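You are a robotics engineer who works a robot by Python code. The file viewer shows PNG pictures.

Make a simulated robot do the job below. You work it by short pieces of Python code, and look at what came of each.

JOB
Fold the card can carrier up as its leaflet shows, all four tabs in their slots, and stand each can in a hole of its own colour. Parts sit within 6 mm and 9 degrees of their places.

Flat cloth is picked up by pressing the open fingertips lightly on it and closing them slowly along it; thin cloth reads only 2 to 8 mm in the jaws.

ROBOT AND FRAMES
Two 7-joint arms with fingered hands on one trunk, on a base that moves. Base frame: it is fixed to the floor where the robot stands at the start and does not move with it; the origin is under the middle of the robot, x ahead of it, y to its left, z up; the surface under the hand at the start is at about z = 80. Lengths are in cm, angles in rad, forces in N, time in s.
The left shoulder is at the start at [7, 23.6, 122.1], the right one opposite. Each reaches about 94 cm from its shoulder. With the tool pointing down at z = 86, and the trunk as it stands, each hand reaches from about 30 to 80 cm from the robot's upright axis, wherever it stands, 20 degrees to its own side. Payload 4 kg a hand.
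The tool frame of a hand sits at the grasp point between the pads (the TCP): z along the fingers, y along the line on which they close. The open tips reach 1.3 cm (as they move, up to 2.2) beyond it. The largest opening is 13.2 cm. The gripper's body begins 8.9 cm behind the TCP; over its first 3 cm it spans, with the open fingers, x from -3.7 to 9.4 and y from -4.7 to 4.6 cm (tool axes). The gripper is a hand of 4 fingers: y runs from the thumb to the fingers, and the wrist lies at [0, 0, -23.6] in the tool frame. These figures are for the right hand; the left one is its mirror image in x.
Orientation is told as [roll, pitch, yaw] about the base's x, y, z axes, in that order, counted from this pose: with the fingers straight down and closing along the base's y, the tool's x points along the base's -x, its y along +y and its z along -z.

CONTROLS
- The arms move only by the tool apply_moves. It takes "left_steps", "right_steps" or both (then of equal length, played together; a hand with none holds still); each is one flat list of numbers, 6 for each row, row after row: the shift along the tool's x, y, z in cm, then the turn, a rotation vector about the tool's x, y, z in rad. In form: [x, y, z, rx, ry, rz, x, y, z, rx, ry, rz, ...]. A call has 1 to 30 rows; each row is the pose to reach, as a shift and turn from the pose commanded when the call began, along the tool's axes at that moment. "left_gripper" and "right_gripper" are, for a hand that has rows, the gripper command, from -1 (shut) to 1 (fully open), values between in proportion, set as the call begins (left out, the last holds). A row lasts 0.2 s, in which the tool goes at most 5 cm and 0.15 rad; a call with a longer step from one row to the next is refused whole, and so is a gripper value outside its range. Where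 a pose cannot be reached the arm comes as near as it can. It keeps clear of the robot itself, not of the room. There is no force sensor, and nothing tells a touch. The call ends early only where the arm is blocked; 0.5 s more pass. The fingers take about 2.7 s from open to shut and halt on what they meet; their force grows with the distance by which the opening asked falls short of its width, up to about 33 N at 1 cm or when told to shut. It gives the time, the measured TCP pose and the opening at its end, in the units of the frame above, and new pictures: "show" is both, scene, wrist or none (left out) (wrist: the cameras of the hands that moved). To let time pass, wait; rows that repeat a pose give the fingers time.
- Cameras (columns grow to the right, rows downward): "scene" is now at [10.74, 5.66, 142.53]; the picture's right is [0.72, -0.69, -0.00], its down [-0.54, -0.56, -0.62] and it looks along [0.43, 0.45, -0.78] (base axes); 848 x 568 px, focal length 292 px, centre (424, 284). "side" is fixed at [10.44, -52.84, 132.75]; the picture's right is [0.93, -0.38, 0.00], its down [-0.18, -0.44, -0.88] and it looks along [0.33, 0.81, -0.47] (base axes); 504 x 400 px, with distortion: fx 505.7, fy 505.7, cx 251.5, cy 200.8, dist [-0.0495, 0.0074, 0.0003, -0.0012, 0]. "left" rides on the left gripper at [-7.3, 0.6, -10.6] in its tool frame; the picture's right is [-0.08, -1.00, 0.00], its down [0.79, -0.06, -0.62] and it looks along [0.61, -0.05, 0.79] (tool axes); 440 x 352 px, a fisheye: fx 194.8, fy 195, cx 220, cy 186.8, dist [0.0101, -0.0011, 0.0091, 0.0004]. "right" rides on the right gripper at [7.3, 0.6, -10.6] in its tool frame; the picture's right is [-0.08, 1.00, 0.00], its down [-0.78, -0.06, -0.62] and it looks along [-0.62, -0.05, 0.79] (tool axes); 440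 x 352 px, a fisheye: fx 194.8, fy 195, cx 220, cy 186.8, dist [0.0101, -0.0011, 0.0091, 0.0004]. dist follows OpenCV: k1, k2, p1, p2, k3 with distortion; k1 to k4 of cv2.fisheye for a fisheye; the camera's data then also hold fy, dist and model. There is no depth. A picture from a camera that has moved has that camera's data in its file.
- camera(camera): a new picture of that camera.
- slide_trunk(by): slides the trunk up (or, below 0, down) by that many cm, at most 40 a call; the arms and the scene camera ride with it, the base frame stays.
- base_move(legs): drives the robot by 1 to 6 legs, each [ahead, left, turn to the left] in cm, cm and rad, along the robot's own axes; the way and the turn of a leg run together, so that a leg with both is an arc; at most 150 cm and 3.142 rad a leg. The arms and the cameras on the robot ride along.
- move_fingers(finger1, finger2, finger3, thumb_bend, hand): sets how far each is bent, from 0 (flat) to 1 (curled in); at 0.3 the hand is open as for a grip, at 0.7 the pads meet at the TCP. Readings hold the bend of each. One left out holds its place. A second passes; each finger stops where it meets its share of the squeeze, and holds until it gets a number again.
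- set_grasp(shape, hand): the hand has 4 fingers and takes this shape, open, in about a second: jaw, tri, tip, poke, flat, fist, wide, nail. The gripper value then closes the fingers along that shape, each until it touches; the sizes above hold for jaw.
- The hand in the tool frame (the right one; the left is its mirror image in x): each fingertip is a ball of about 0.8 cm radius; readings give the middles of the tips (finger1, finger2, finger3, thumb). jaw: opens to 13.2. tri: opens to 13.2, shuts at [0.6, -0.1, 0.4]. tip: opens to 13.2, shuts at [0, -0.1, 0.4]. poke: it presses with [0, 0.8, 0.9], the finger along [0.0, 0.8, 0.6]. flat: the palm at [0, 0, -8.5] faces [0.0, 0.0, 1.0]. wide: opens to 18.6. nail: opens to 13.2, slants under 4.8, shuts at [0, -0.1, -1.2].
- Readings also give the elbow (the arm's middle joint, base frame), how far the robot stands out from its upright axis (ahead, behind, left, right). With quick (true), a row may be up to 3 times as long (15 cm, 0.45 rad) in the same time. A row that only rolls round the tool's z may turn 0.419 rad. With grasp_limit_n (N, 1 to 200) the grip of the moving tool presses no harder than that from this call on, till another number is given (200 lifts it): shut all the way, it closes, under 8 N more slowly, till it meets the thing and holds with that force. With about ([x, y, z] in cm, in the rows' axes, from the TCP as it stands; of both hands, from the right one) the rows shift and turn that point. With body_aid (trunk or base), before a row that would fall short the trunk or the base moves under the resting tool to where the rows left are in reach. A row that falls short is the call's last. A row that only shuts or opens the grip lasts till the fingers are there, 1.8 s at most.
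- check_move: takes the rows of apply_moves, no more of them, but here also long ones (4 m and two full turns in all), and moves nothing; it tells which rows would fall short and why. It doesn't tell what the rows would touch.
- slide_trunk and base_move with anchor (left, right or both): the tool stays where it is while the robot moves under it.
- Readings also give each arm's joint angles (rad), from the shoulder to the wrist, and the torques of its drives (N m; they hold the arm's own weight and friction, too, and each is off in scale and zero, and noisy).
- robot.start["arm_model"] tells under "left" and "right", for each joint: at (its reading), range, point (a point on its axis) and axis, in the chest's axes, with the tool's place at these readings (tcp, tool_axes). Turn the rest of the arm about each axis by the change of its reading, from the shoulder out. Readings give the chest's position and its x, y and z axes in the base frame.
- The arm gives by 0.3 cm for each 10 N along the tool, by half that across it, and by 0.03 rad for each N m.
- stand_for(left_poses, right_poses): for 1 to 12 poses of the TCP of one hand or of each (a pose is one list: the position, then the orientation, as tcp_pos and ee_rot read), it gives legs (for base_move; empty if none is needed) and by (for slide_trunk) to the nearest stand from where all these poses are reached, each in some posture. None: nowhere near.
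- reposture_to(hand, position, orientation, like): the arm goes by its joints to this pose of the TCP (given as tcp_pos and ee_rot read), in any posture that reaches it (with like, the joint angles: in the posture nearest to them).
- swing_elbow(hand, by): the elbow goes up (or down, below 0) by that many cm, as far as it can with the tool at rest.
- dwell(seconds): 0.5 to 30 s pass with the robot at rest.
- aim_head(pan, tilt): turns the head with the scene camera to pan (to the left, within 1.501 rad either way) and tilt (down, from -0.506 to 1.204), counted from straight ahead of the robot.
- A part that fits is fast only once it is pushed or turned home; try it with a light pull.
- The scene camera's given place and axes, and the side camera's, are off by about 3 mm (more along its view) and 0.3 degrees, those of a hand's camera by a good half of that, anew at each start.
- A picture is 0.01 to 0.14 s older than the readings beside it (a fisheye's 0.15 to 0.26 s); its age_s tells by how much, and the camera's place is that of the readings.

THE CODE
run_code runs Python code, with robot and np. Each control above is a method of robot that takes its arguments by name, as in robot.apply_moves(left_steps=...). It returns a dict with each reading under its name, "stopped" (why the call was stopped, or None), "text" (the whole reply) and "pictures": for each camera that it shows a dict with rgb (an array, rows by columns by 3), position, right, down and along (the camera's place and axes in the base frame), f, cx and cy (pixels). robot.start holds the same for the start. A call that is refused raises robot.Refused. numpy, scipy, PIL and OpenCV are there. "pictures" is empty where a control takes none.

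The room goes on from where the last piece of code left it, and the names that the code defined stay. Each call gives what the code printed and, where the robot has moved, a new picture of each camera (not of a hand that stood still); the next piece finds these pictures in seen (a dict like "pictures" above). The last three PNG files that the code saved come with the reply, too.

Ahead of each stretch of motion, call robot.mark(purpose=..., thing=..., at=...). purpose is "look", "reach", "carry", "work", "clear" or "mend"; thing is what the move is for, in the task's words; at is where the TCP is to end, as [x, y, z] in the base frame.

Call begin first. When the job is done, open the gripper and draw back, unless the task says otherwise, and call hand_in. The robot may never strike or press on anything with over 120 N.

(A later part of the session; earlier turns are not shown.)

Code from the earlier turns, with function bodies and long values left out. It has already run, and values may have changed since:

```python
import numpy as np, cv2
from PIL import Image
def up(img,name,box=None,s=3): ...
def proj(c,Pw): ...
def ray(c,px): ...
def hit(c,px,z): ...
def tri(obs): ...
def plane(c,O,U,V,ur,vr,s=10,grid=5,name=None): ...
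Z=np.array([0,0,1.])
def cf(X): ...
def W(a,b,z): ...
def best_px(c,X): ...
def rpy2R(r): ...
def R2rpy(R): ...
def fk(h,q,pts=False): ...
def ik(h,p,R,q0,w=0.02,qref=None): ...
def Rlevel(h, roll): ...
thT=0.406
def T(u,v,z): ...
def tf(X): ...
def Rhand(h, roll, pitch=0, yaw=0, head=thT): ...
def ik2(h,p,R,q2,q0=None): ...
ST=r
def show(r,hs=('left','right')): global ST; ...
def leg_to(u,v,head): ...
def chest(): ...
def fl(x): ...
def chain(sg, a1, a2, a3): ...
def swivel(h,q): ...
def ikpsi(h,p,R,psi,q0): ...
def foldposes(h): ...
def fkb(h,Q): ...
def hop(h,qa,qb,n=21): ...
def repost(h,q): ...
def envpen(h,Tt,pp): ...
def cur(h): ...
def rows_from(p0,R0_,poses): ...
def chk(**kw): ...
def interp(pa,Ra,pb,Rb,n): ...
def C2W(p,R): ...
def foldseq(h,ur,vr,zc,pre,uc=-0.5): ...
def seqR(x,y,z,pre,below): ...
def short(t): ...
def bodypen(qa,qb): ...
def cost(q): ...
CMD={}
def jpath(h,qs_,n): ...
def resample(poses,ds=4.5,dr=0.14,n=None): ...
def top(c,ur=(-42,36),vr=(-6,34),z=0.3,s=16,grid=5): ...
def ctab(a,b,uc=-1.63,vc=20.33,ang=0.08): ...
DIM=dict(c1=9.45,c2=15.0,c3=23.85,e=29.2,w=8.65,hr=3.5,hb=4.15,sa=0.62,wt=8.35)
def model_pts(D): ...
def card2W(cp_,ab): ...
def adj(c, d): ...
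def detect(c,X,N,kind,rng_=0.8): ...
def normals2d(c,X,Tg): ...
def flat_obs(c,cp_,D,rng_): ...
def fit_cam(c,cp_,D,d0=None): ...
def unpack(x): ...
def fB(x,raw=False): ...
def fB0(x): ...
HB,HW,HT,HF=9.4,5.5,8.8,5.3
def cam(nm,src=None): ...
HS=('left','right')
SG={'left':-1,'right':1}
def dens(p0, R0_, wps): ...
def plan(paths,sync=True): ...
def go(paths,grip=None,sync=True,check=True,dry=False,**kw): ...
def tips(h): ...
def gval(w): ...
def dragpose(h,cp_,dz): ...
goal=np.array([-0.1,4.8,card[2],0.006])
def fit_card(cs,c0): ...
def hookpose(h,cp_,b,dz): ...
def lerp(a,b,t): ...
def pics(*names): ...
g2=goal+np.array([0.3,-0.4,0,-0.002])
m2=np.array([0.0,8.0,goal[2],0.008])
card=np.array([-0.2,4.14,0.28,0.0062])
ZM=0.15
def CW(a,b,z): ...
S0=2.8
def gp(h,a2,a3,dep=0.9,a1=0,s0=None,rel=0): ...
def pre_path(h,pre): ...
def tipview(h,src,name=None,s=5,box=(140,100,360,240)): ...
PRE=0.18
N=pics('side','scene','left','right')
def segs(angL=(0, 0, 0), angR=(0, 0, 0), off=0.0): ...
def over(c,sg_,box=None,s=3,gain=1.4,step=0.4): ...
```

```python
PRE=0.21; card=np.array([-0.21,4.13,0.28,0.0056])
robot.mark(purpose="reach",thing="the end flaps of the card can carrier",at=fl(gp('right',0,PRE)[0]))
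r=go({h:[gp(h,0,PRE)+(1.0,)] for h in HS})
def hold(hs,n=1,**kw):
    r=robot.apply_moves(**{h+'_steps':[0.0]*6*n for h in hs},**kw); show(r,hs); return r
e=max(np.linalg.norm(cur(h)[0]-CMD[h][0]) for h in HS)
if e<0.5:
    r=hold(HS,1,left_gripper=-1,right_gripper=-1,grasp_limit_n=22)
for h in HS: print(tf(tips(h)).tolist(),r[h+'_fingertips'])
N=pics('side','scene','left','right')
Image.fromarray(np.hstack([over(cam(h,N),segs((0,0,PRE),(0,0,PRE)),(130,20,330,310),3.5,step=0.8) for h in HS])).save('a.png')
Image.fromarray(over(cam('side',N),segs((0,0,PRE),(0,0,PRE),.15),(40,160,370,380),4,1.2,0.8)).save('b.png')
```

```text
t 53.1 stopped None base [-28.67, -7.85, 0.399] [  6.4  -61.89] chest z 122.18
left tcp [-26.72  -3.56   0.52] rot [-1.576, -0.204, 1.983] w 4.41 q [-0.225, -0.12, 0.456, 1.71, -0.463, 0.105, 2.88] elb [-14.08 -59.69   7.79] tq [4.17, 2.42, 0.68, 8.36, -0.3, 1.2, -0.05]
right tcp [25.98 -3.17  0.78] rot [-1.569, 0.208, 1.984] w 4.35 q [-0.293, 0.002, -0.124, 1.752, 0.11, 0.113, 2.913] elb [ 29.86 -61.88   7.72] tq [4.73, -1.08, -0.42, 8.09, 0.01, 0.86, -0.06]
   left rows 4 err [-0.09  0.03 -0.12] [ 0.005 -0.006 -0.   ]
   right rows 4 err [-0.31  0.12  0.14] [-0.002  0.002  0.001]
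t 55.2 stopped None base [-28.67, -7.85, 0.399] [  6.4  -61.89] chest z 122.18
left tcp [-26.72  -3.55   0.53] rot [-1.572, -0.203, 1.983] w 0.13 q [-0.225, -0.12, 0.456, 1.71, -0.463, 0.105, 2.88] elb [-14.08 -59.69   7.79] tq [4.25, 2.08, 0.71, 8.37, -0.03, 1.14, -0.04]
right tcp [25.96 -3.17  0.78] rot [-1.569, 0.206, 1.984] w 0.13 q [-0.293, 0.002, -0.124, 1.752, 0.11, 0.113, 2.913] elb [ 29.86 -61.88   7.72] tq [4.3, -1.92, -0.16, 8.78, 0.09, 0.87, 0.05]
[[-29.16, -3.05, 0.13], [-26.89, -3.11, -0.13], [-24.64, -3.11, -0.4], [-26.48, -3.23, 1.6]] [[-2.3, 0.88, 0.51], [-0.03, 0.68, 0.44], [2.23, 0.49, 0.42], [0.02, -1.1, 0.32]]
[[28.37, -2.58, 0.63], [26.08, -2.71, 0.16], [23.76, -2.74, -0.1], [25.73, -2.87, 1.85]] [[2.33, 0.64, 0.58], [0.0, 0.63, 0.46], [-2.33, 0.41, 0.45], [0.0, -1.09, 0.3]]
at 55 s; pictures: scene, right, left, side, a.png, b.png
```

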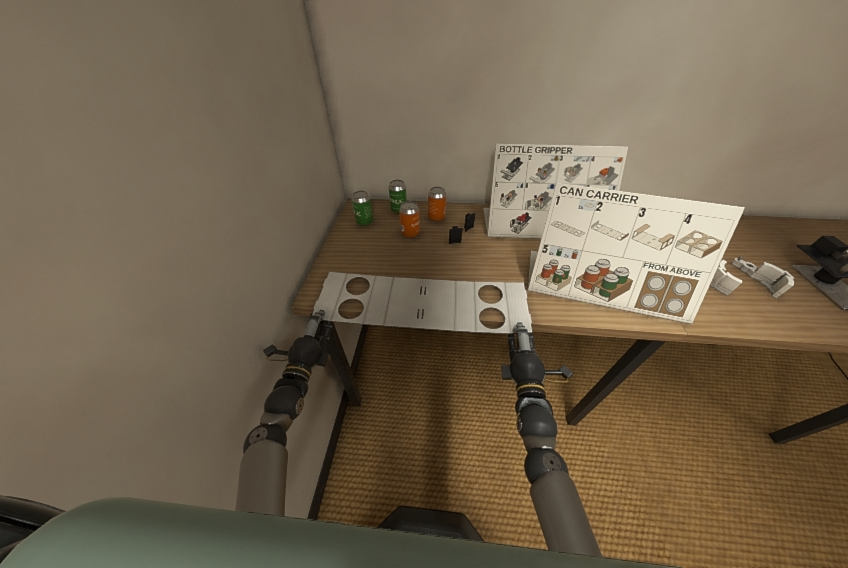

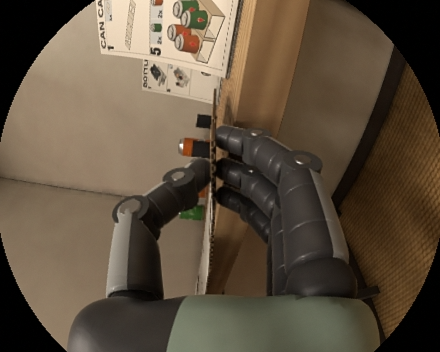

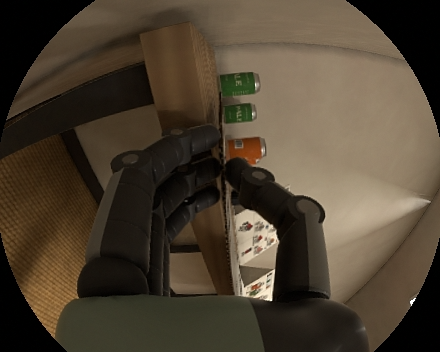

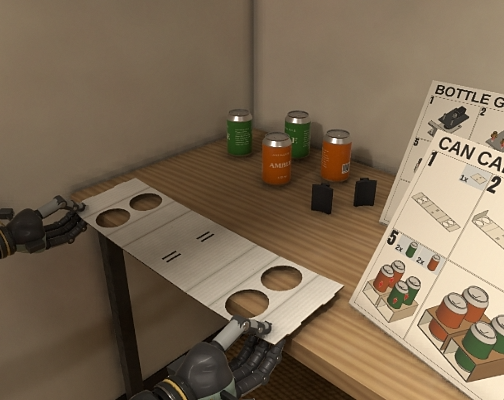

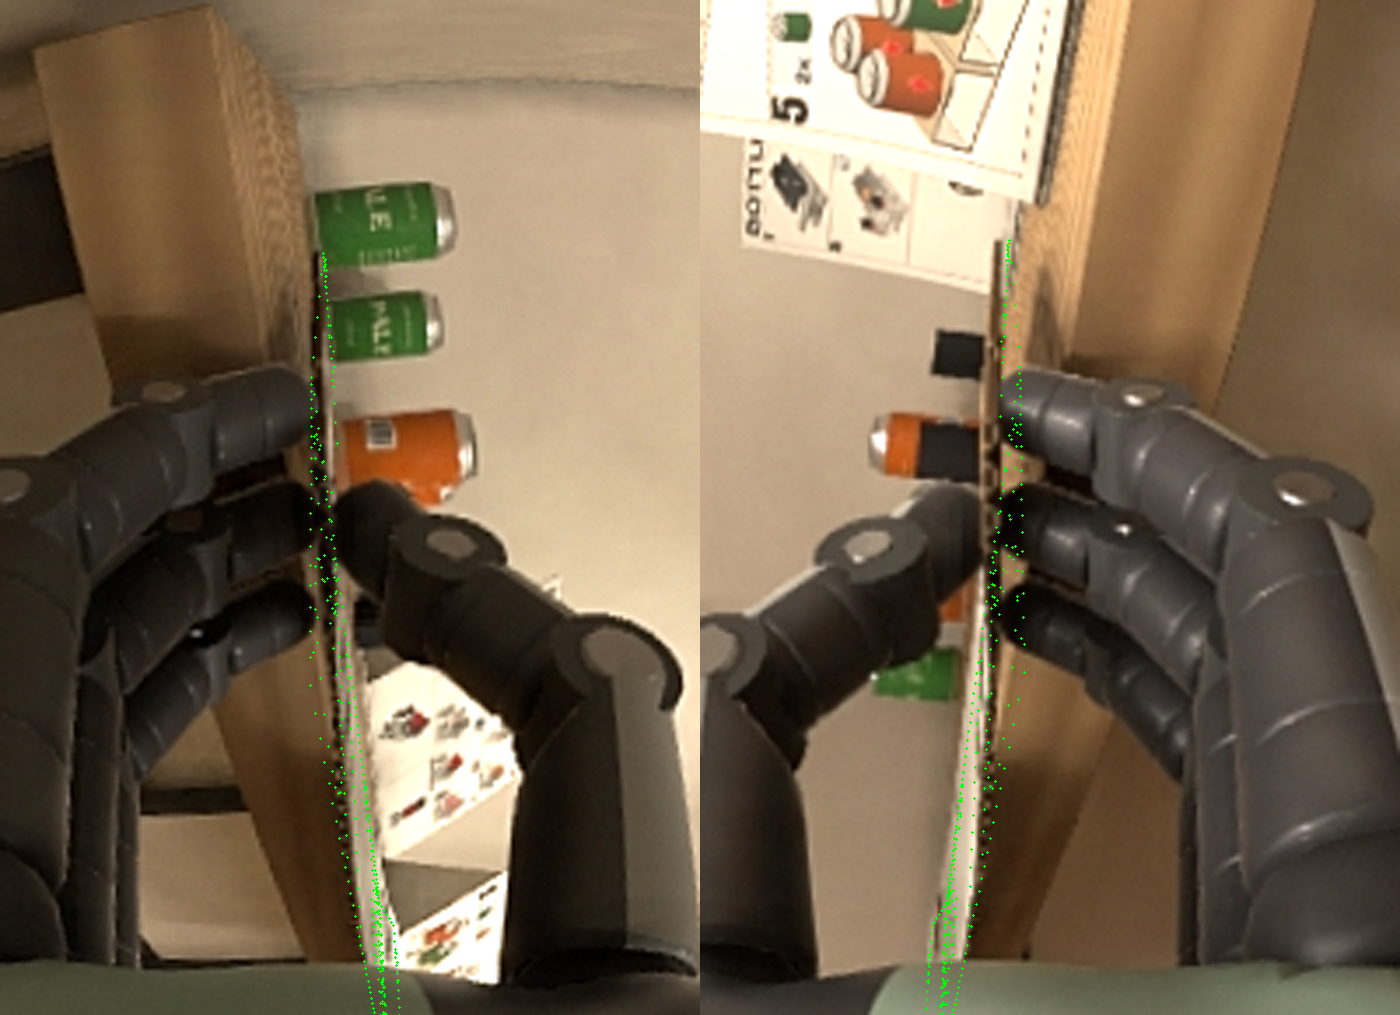

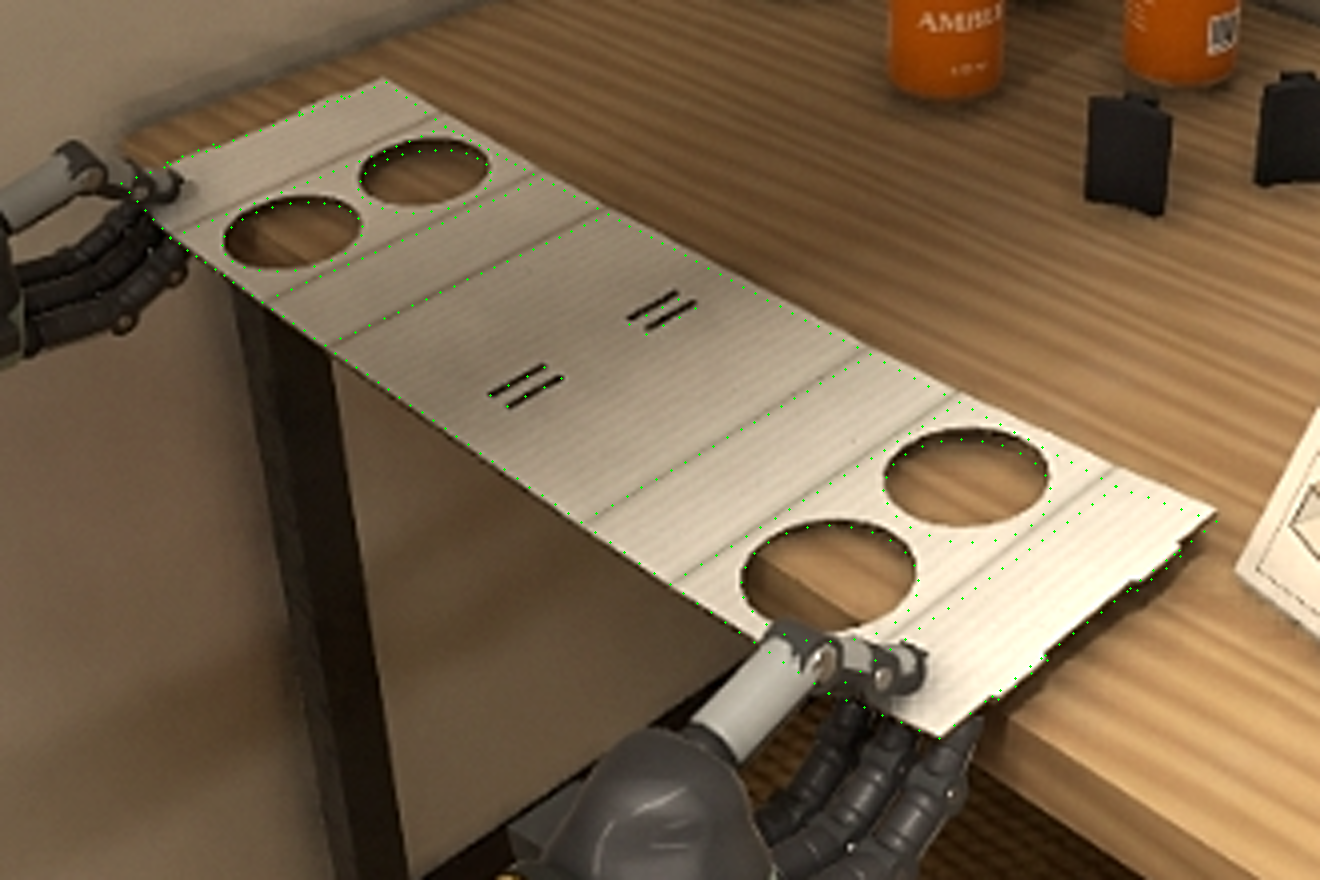

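```python
GR={'left':dict(s0=2.83,y0=0.2,rel=0.086,dep=0.94),'right':dict(s0=2.5,y0=0.2,rel=0.05,dep=1.02)}
def fp(h,a2,a3,a1=0,dz=0.1,du=0):
    g_=GR[h]; p1,p2,p3,d=chain(SG[h],a1,a2,a3); g=p3+g_['s0']*d
    R=Rhand(h,a1+a2+a3+g_['rel'],0,0,thT+card[3])
    return CW(g[0]+du,-8.47+g_['dep'],ZM+dz+g[1])+g_['y0']*R[:,1],R
def arc(h,frm,to,step=0.06,dr=0.12,**kw):
    frm,to=np.array(frm,float),np.array(to,float); n=max(1,int(np.ceil(np.abs(to-frm).sum()/step)))
    return [fp(h,*(frm+(to-frm)*t),**kw)+(1.5,dr) for t in np.linspace(0,1,n+1)[1:]]
def relang(h):
    f=np.array(ST[h+'_fingertips']); return round(float((f[0,1]-f[2,1])/4.6),3),round(float(f[1,1]+f[3,1])/2,2)
robot.mark(purpose="work",thing="the end flaps of the card can carrier (leaflet step 2)",at=fl(fp('right',0,1.57)[0]))
r=go({h:arc(h,(0,0.2),(0,1.15)) for h in HS})
for h in HS: print(relang(h),r[h+'_fingertips'])
N=pics('side','scene','left','right')
def look(aL,aR,src=None,box=(40,140,370,380)):
    src=src or N
    Image.fromarray(np.hstack([over(cam(h,src),segs(aL,aR),(90,20,370,310),2.6,step=0.8) for h in HS])).save('a.png')
    Image.fromarray(over(cam('side',src),segs(aL,aR),box,4,1.2,0.8)).save('b.png')
look((0,0,1.15),(0,0,1.15))
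```

```text
t 57.6 stopped None base [-28.67, -7.85, 0.399] [  6.4  -61.89] chest z 122.15
left tcp [-25.31  -3.77   3.12] rot [-1.581, -1.238, 1.995] w 0.12 q [-0.304, 0.01, 0.25, 1.813, -0.222, 0.073, 1.974] elb [-18.35 -62.3    8.27] tq [2.01, 2.93, 2.31, 7.61, 0.45, 0.84, -0.18]
right tcp [24.93 -3.42  2.36] rot [-1.583, 1.198, 1.967] w 0.22 q [-0.279, 0.087, -0.255, 1.792, 0.262, 0.072, 1.972] elb [ 32.19 -61.85   7.71] tq [3.47, -0.93, 1.14, 7.14, 0.83, 0.64, -0.13]
   left rows 9 err [-0.1  -0.23  0.35] [0.003 0.002 0.003]
   right rows 9 err [ 0.19 -0.24 -0.1 ] [ 0.004  0.002 -0.004]
(0.146, -0.16) [[-2.32, 0.92, 0.6], [-0.03, 0.68, 0.44], [2.29, 0.25, 0.32], [-0.06, -1.0, 0.23]]
(0.126, -0.2) [[2.27, 0.77, 0.52], [-0.01, 0.56, 0.48], [-2.31, 0.19, 0.25], [0.02, -0.96, 0.25]]
at 58 s; pictures: scene, right, left, side, a.png, b.png
```

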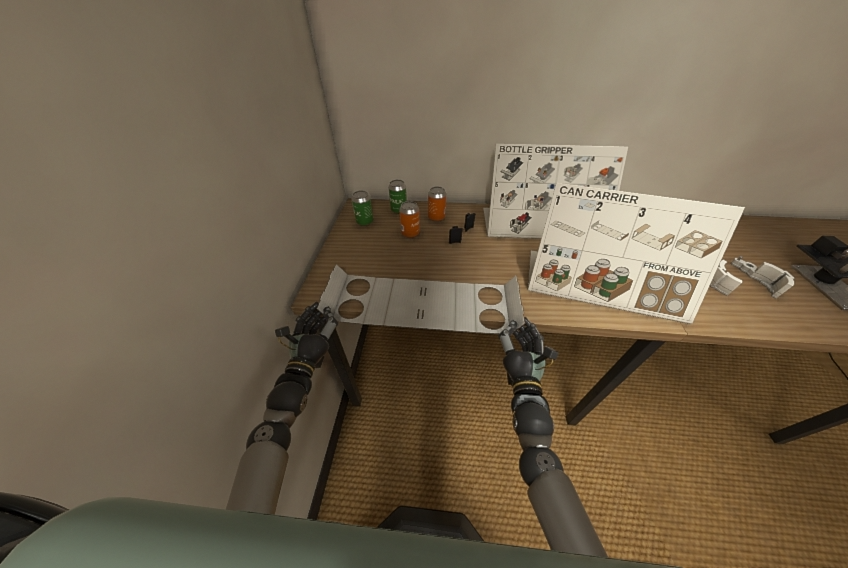

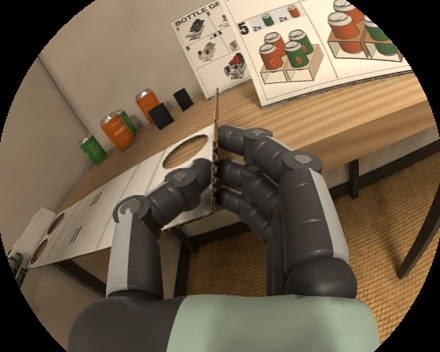

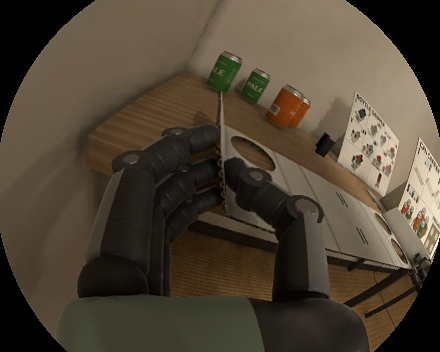

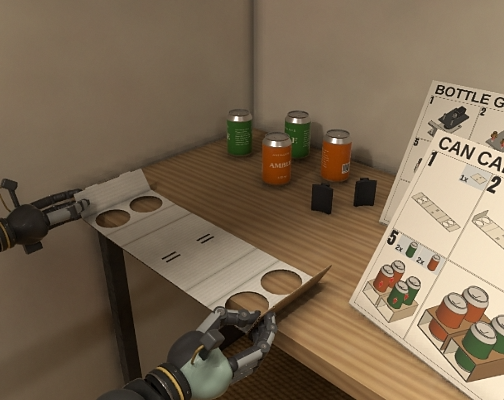

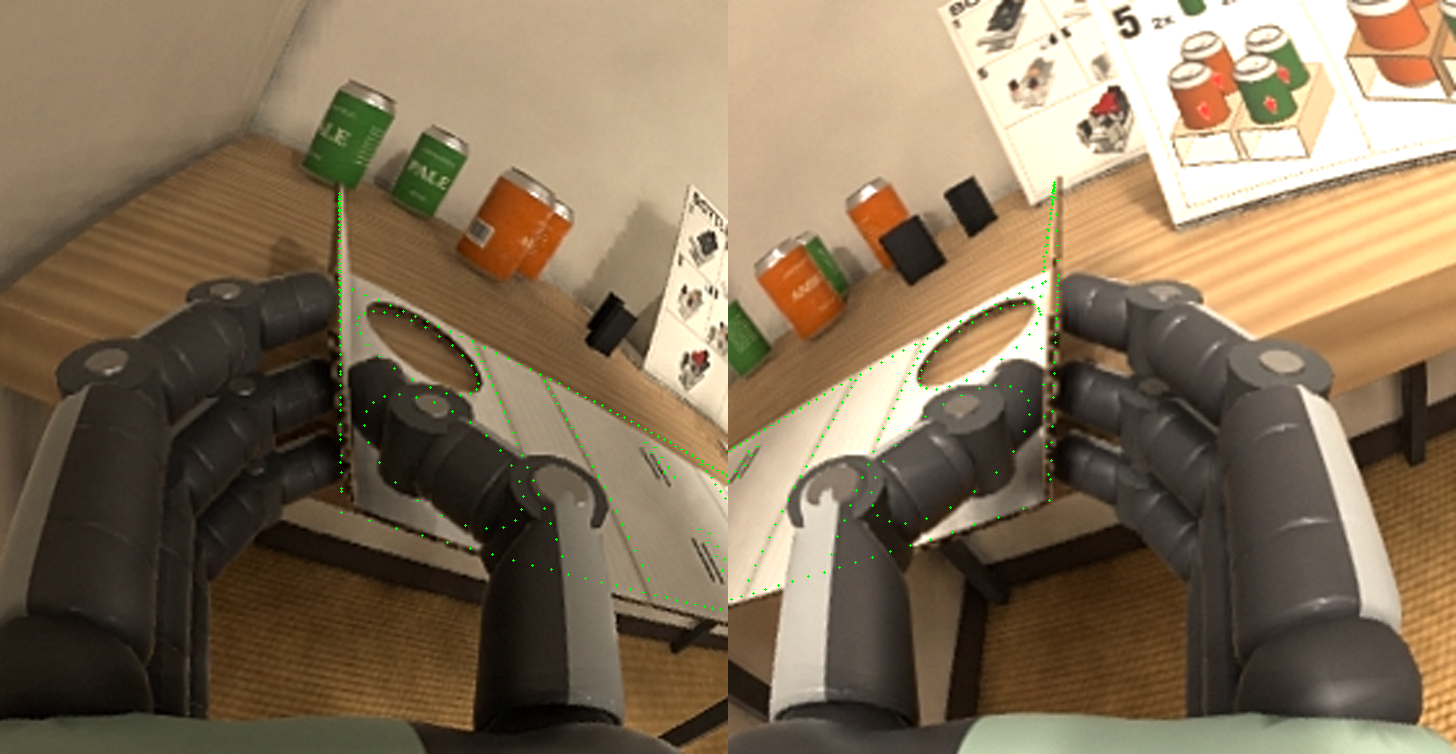

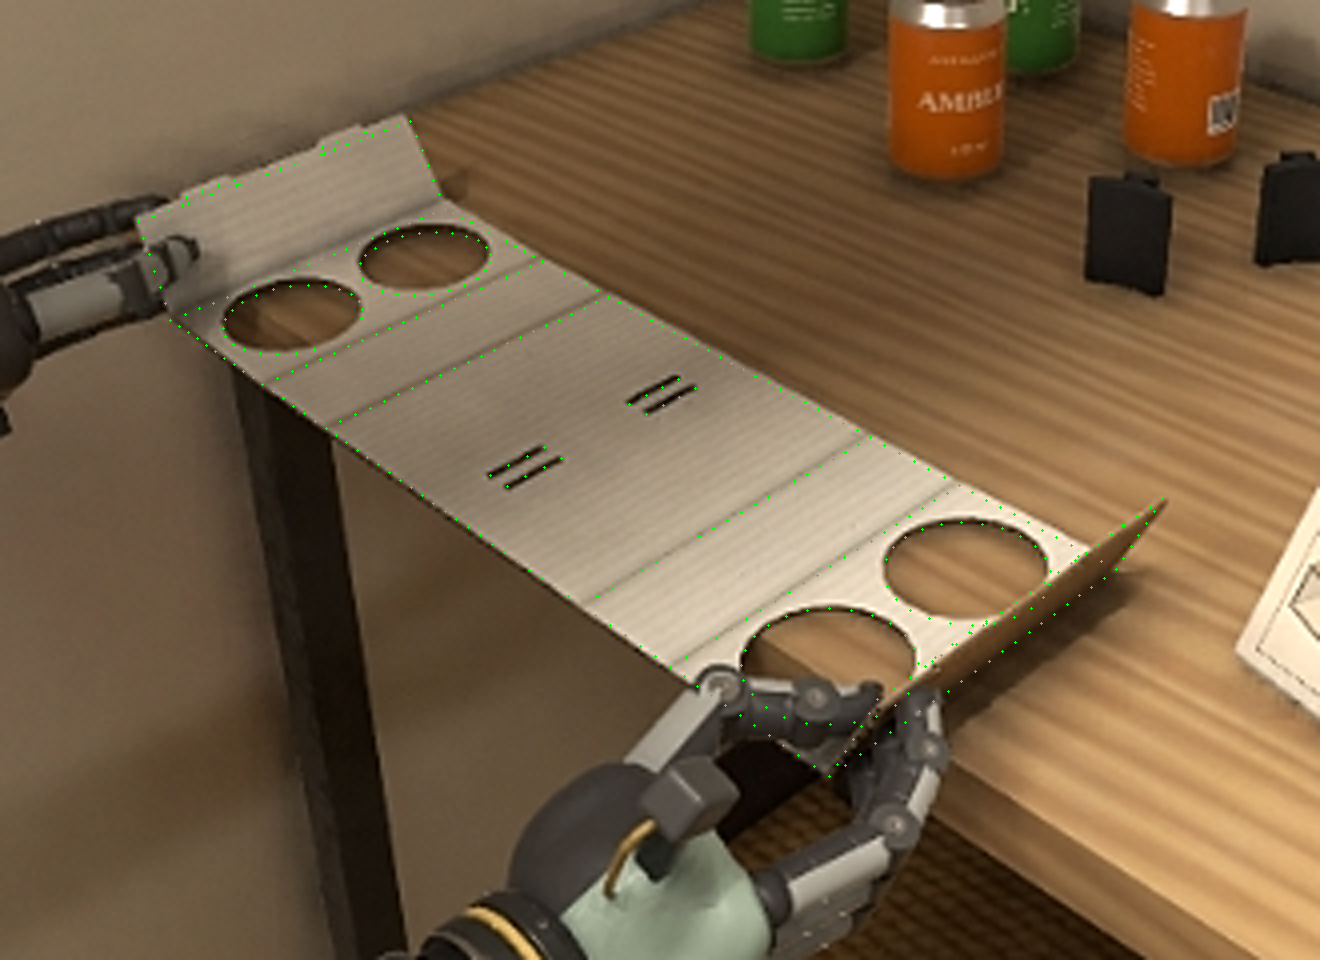

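```python
GR['left'].update(rel=0.146,y0=0.16); GR['right'].update(rel=0.126,y0=0.2)
r=go({h:arc(h,(0,1.15),(0,1.95)) for h in HS})
for h in HS: print(relang(h),r[h+'_fingertips'])
NA=pics('side','scene','left','right')
GR['left'].update(rel=0.03); GR['right'].update(rel=0.03)
r=go({h:arc(h,(0,1.95),(0,1.57)) for h in HS})
for h in HS: print(relang(h),r[h+'_fingertips'])
NB=pics('side','scene','left','right')
r=hold(HS,1,left_gripper=gval(3.2),right_gripper=gval(3.2))
N=pics('side','scene','left','right')
look((0,0,1.57),(0,0,1.57))
Image.fromarray(np.hstack([over(cam(h,NA),segs((0,0,1.95),(0,0,1.95)),(90,20,370,310),2.6,step=0.8) for h in HS])).save('c.png')
```

```text
t 59.6 stopped None base [-28.67, -7.85, 0.399] [  6.4  -61.89] chest z 122.16
left tcp [-22.8   -3.28   2.86] rot [1.581, -1.05, -1.173] w 0.13 q [-0.319, 0.119, 0.066, 1.813, -0.017, 0.08, 1.18] elb [-21.37 -62.44   8.4 ] tq [2.32, 3.79, 3.01, 6.81, 0.85, 0.25, -0.17]
right tcp [22.75 -3.06  2.72] rot [1.58, 1.066, -1.153] w 0.21 q [-0.213, 0.187, -0.443, 1.775, 0.463, 0.033, 1.161] elb [ 34.85 -59.75   8.06] tq [4.89, 0.59, 1.72, 6.93, 1.02, 0.5, -0.2]
   left rows 8 err [ 0.16  0.25 -0.1 ] [ 0.005 -0.004 -0.005]
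   right rows 8 err [-0.03  0.13  0.05] [ 0.004  0.    -0.002]
(0.126, -0.17) [[-2.32, 0.92, 0.6], [-0.01, 0.66, 0.33], [2.35, 0.34, 0.25], [-0.06, -1.0, 0.23]]
(0.113, -0.2) [[2.36, 0.71, 0.47], [-0.01, 0.56, 0.48], [-2.31, 0.19, 0.25], [0.02, -0.96, 0.25]]
t 61.2 stopped None base [-28.67, -7.85, 0.399] [  6.4  -61.89] chest z 122.08
left tcp [-24.13  -3.64   3.02] rot [1.458, -1.533, -1.05] w 0.16 q [-0.321, 0.065, 0.162, 1.829, -0.127, 0.063, 1.639] elb [-20.02 -62.7    8.26] tq [2.01, 3.85, 3.26, 8.56, 0.79, 0.71, -0.09]
right tcp [23.83 -3.11  2.71] rot [1.497, 1.537, -1.228] w 0.16 q [-0.253, 0.14, -0.344, 1.799, 0.351, 0.037, 1.597] elb [ 33.52 -60.93   7.76] tq [4.31, -1.47, 1.7, 7.78, 0.78, 0.85, -0.05]
   left rows 5 err [-0.1  -0.11 -0.06] [-0.004  0.008 -0.004]
   right rows 5 err [ 0.1   0.08 -0.05] [-0.002 -0.005  0.005]
(0.037, -0.17) [[-2.29, 0.61, 0.49], [-0.01, 0.66, 0.33], [2.34, 0.44, 0.28], [-0.06, -1.0, 0.23]]
(0.033, -0.2) [[2.29, 0.61, 0.54], [-0.01, 0.56, 0.48], [-2.28, 0.46, 0.28], [0.02, -0.96, 0.25]]
t 62.9 stopped None base [-28.67, -7.85, 0.399] [  6.4  -61.89] chest z 122.08
left tcp [-24.16  -3.65   3.05] rot [1.398, -1.535, -0.989] w 3.09 q [-0.323, 0.065, 0.162, 1.831, -0.126, 0.058, 1.639] elb [-19.75 -62.83   8.21] tq [3.31, 3.19, 2.04, 8.71, 0.21, 1.12, -0.02]
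right tcp [23.61 -3.27  2.56] rot [1.456, 1.535, -1.268] w 3.26 q [-0.255, 0.141, -0.344, 1.799, 0.351, 0.037, 1.595] elb [ 33.52 -60.93   7.76] tq [5.19, -0.88, 0.59, 8.29, 0.18, 0.95, -0.07]
at 63 s; pictures: scene, right, left, side, a.png, b.png, c.png
```

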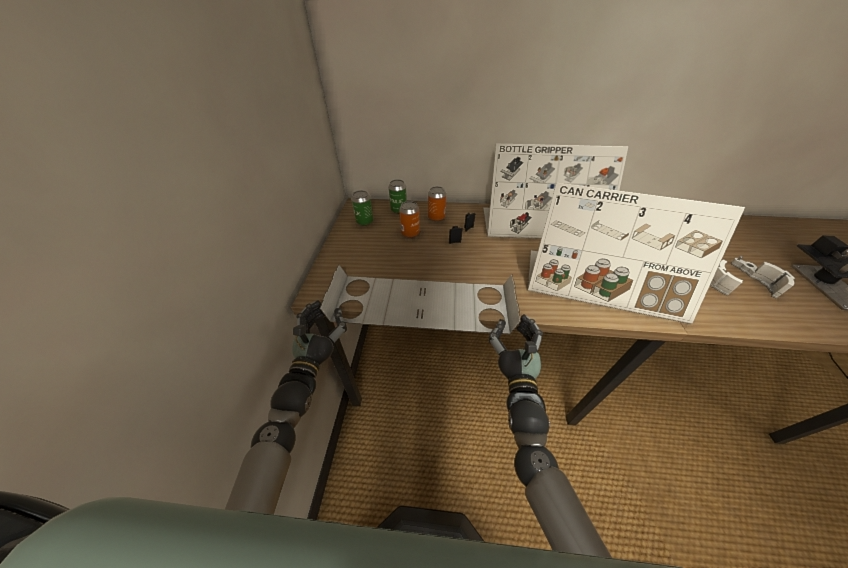

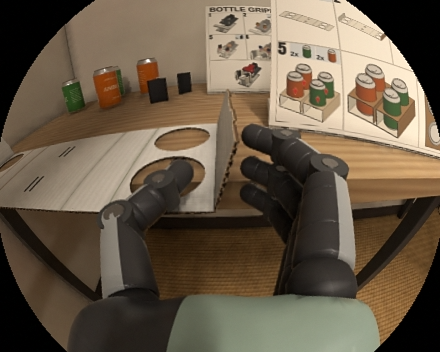

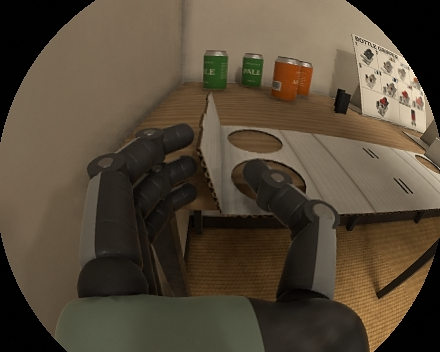

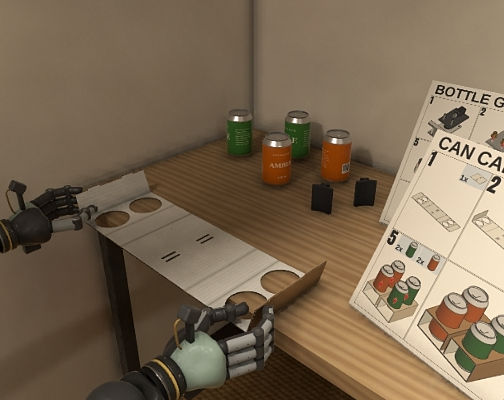

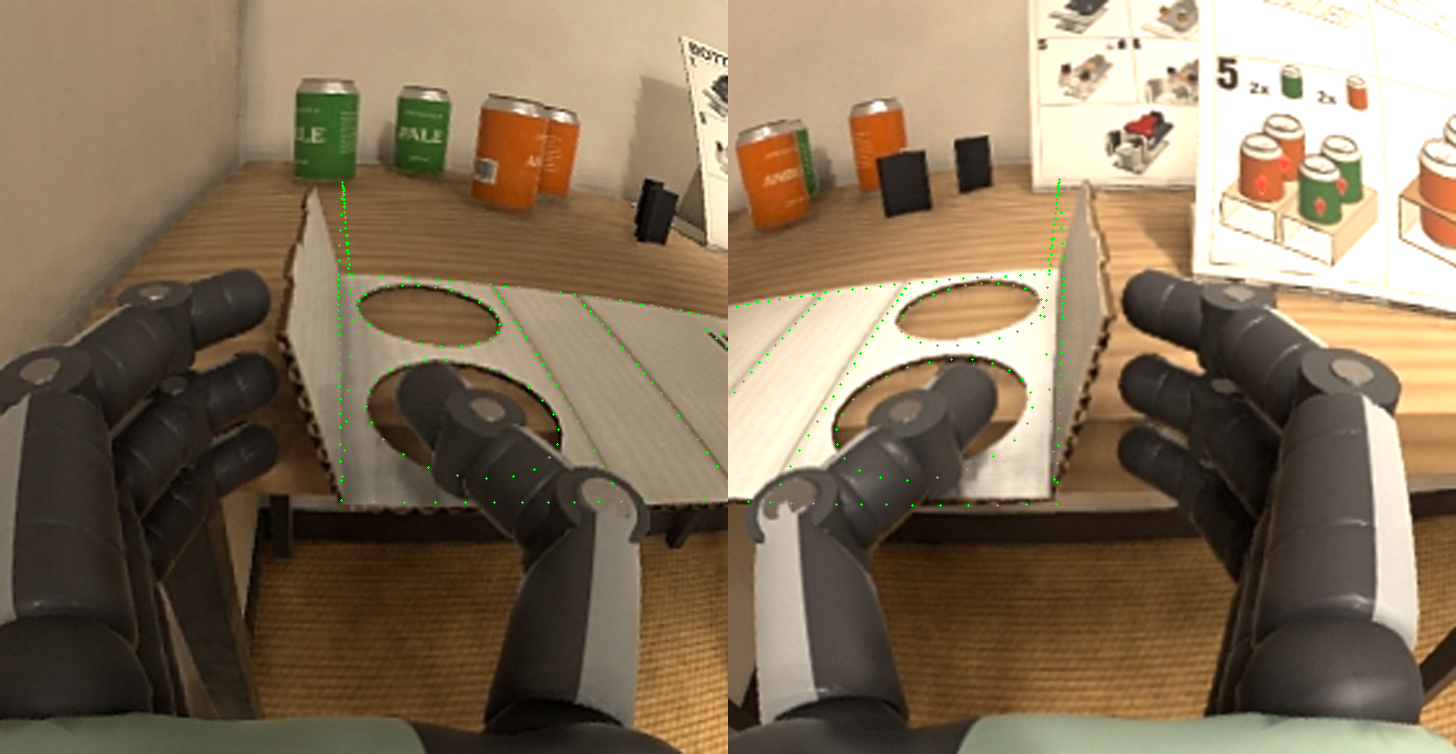

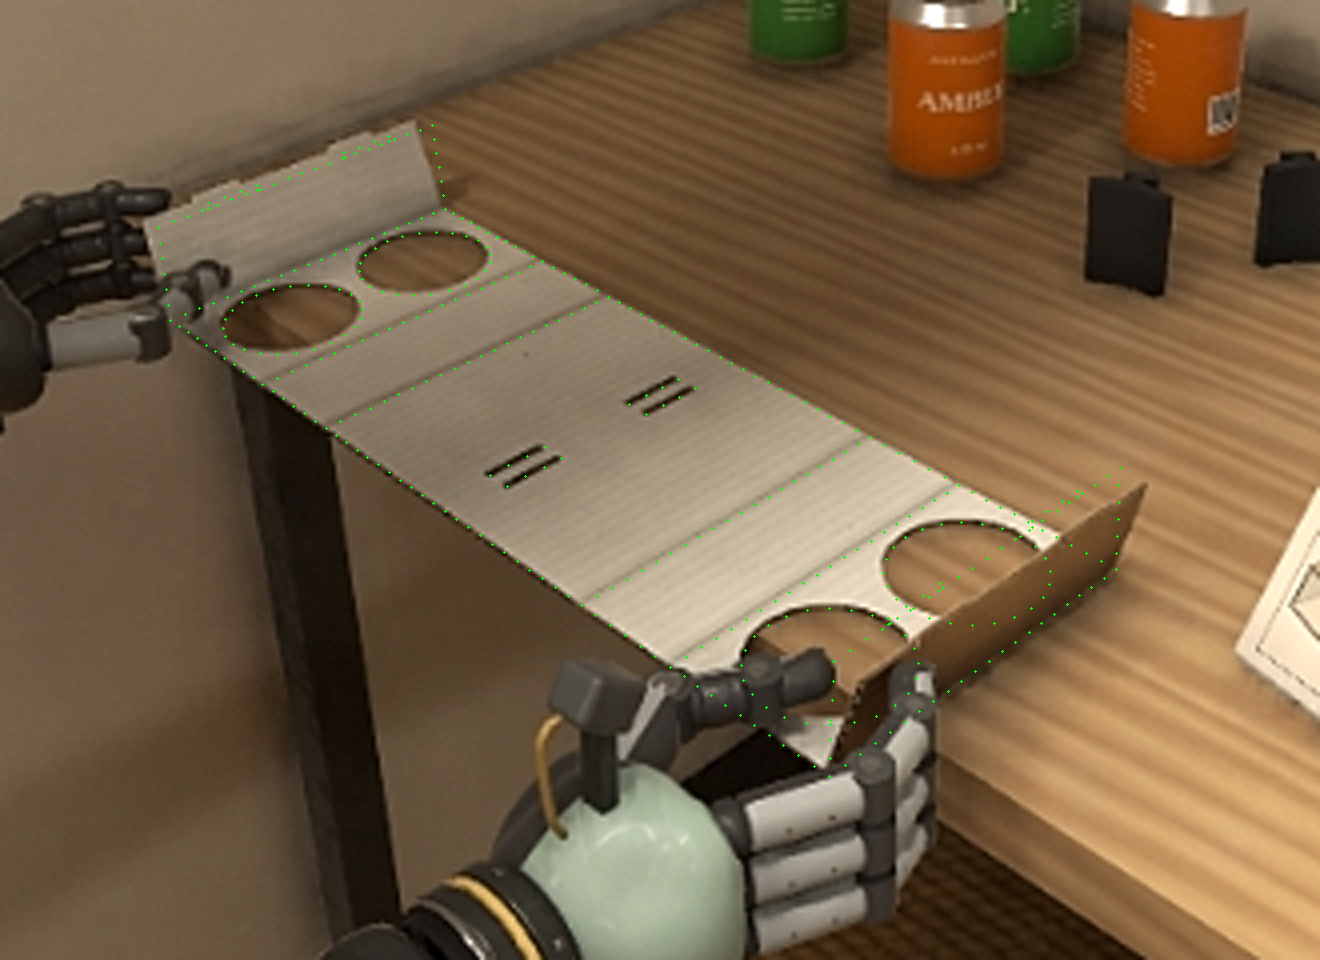

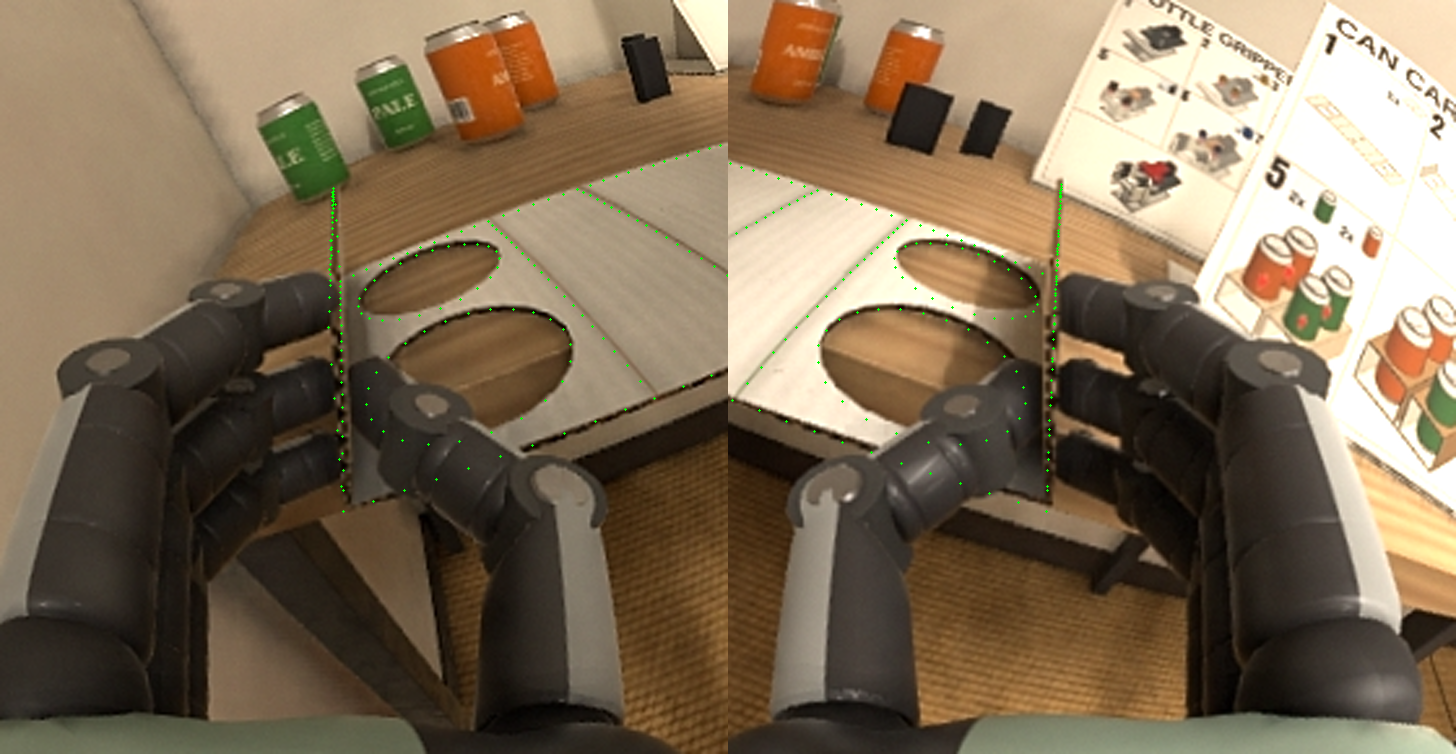

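```python
def front(c,ur,zr=(-2,8),b=-8.6,s=60,grid=1,gain=1.5,prof=None):
    Uc=CW(1,0,0)-CW(0,0,0)
    c2=dict(c); c2['rgb']=np.clip(np.asarray(c['rgb']).astype(float)*gain,0,255)
    im=plane(c2,CW(0,b,0),Uc,Z,ur,zr,s,grid)
    if prof:
        for sg,an in prof:
            p1,p2,p3,d=chain(sg,*an); pts=[np.zeros(2),p1,p2,p3,p3+HF*d]
            for a,b_ in zip(pts[:-1],pts[1:]):
                for t in np.linspace(0,1,14):
                    p=a+(b_-a)*t; cv2.circle(im,(int(round((p[0]-ur[0])*s)),int(round((zr[1]-p[1]-ZM)*s))),2,(0,255,0),-1)
    return im
Image.fromarray(np.vstack([np.hstack([front(cam('left',X),(-28,-16),(-1,7)),front(cam('right',X),(16,28),(-1,7))]) for X in (N,NA)])).save('a.png')
print(ST['left_fingertips'],ST['right_fingertips'],ST['left_bend'],ST['right_bend'])
for h in HS: print(tf(tips(h)).tolist())
N2=pics('left','right')
print([np.abs(np.asarray(N2[h]['rgb']).astype(float)-N[h]['rgb']).mean() for h in HS])
```

```text
[[-2.37, 2.36, 0.47], [0.01, 2.34, 0.47], [2.35, 2.4, 0.49], [0.04, -2.51, 0.38]] [[2.36, 2.36, 0.5], [0.04, 2.41, 0.57], [-2.3, 2.36, 0.47], [0.02, -2.62, 0.34]] [0.6, 0.6, 0.61, 0.61] [0.6, 0.61, 0.61, 0.6]
[[-26.44, -3.17, 5.5], [-26.5, -3.18, 3.12], [-26.65, -3.18, 0.78], [-21.66, -3.26, 2.92]]
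[[25.88, -2.74, 5.0], [26.01, -2.67, 2.68], [26.04, -2.78, 0.34], [20.99, -2.96, 2.49]]
[np.float64(3.290272038567493), np.float64(1.7993478822314048)]
at 63 s; pictures: a.png
```

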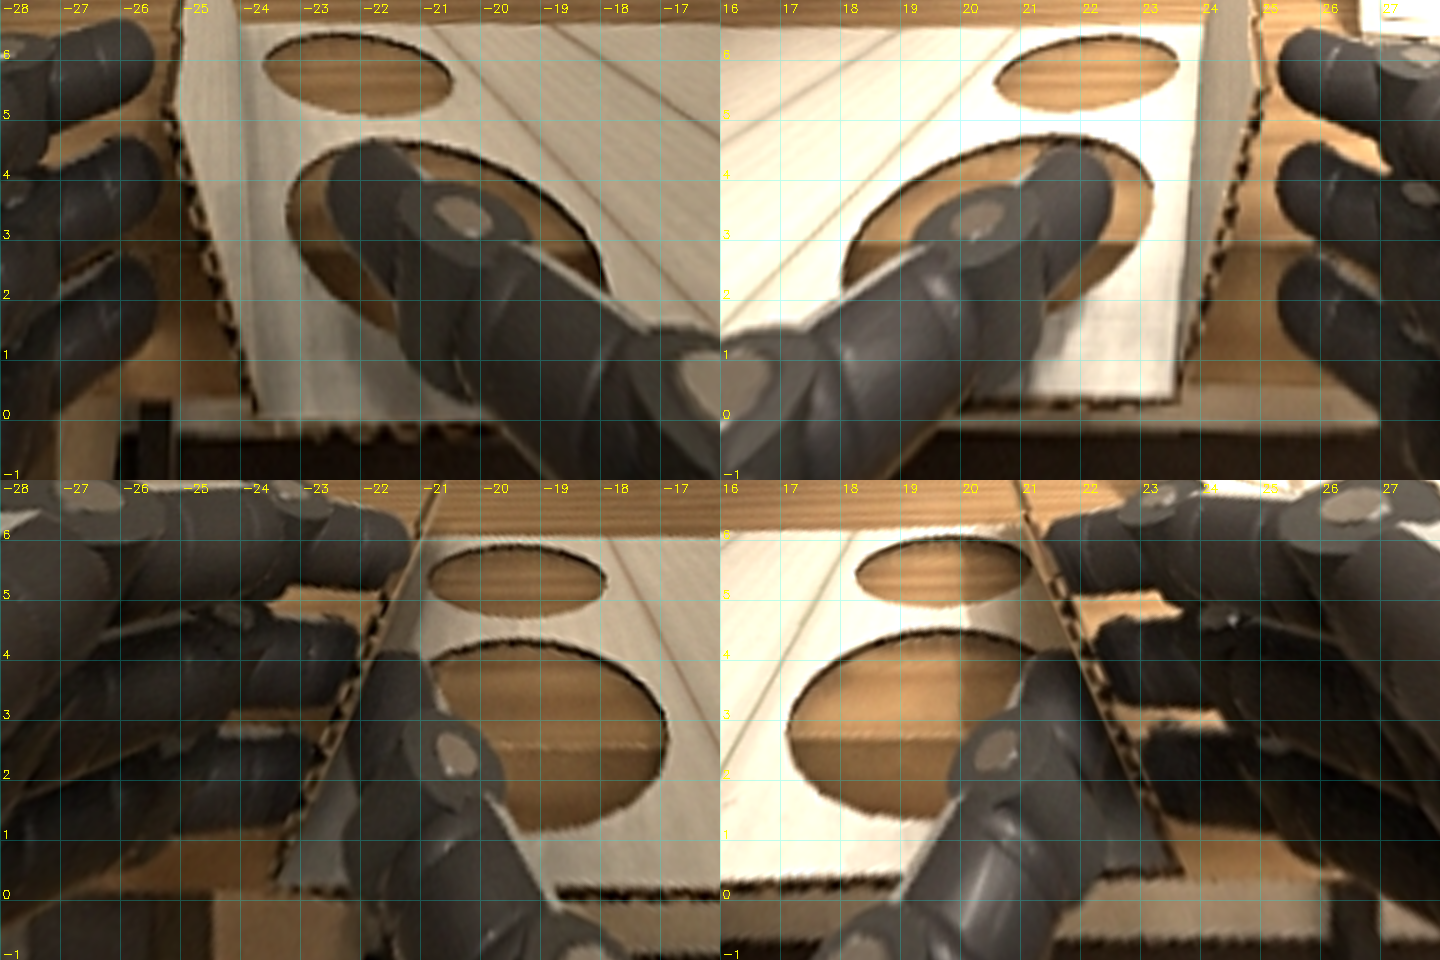

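```python
card[0]=-0.27
for h in HS: GR[h]=dict(s0=2.75,y0=0.13,rel=-0.45,dep=0.9)
robot.mark(purpose="reach",thing="the end flaps of the card can carrier",at=fl(fp('right',0,1.33,dz=0)[0]))
r=go({h:[fp(h,0,1.33,dz=0.0)] for h in HS})
for h in HS:
    r=robot.move_fingers(finger1=0.775,finger2=0.725,finger3=0.58,thumb_bend=0.725,hand=h); show(r,(h,)); print(r[h+'_fingertips'],r[h+'_bend'])
N=pics('side','scene','left','right')
Image.fromarray(np.hstack([front(cam('left',N),(-28,-16),(-1,7),prof=[(-1,(0,0,1.33))]),front(cam('right',N),(16,28),(-1,7),prof=[(1,(0,0,1.33))])])).save('a.png')
```

```text
t 64.5 stopped None base [-28.67, -7.85, 0.399] [  6.4  -61.89] chest z 122.08
left tcp [-24.69  -3.52   2.78] rot [-1.57, -0.879, 1.981] w 3.16 q [-0.286, -0.056, 0.302, 1.808, -0.293, 0.059, 2.278] elb [-16.15 -61.99   7.9 ] tq [3.38, 1.81, 1.42, 9.05, -0.13, 1.06, -0.02]
right tcp [24.37 -3.36  2.81] rot [-1.565, 0.882, 1.986] w 3.29 q [-0.293, 0.038, -0.218, 1.815, 0.208, 0.052, 2.244] elb [ 30.8  -61.96   7.9 ] tq [4.22, -2.2, 0.24, 8.88, -0.03, 1.0, 0.02]
   left rows 6 err [-0.01  0.06  0.04] [-0.001 -0.001 -0.001]
   right rows 6 err [ 0.14 -0.06  0.07] [-0.004 -0.002 -0.001]
t 65.7 stopped None base [-28.67, -7.85, 0.399] [  6.4  -61.89] chest z 122.08
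left tcp [-24.67  -3.53   2.78] rot [-1.567, -0.883, 1.98] w 0.98 q [-0.288, -0.056, 0.3, 1.808, -0.293, 0.059, 2.276] elb [-16.15 -61.99   7.9 ] tq [3.33, 2.72, 1.01, 8.9, -0.03, 1.11, -0.04]
[[-2.24, -0.12, -0.24], [0.05, 0.73, 0.47], [2.29, 2.88, 0.47], [-0.03, -0.95, 0.25]] [0.75, 0.7, 0.57, 0.7]
t 67.1 stopped None base [-28.67, -7.85, 0.399] [  6.4  -61.89] chest z 122.08
right tcp [24.21 -3.37  2.91] rot [-1.567, 0.883, 1.988] w 1.01 q [-0.291, 0.038, -0.218, 1.815, 0.208, 0.052, 2.243] elb [ 30.63 -61.77   7.9 ] tq [4.2, -1.45, 0.76, 8.47, 0.5, 0.8, -0.04]
[[2.33, 0.06, -0.05], [-0.03, 0.92, 0.5], [-2.27, 2.96, 0.5], [-0.03, -0.82, 0.4]] [0.74, 0.7, 0.57, 0.7]
at 67 s; pictures: scene, right, left, side, a.png
```

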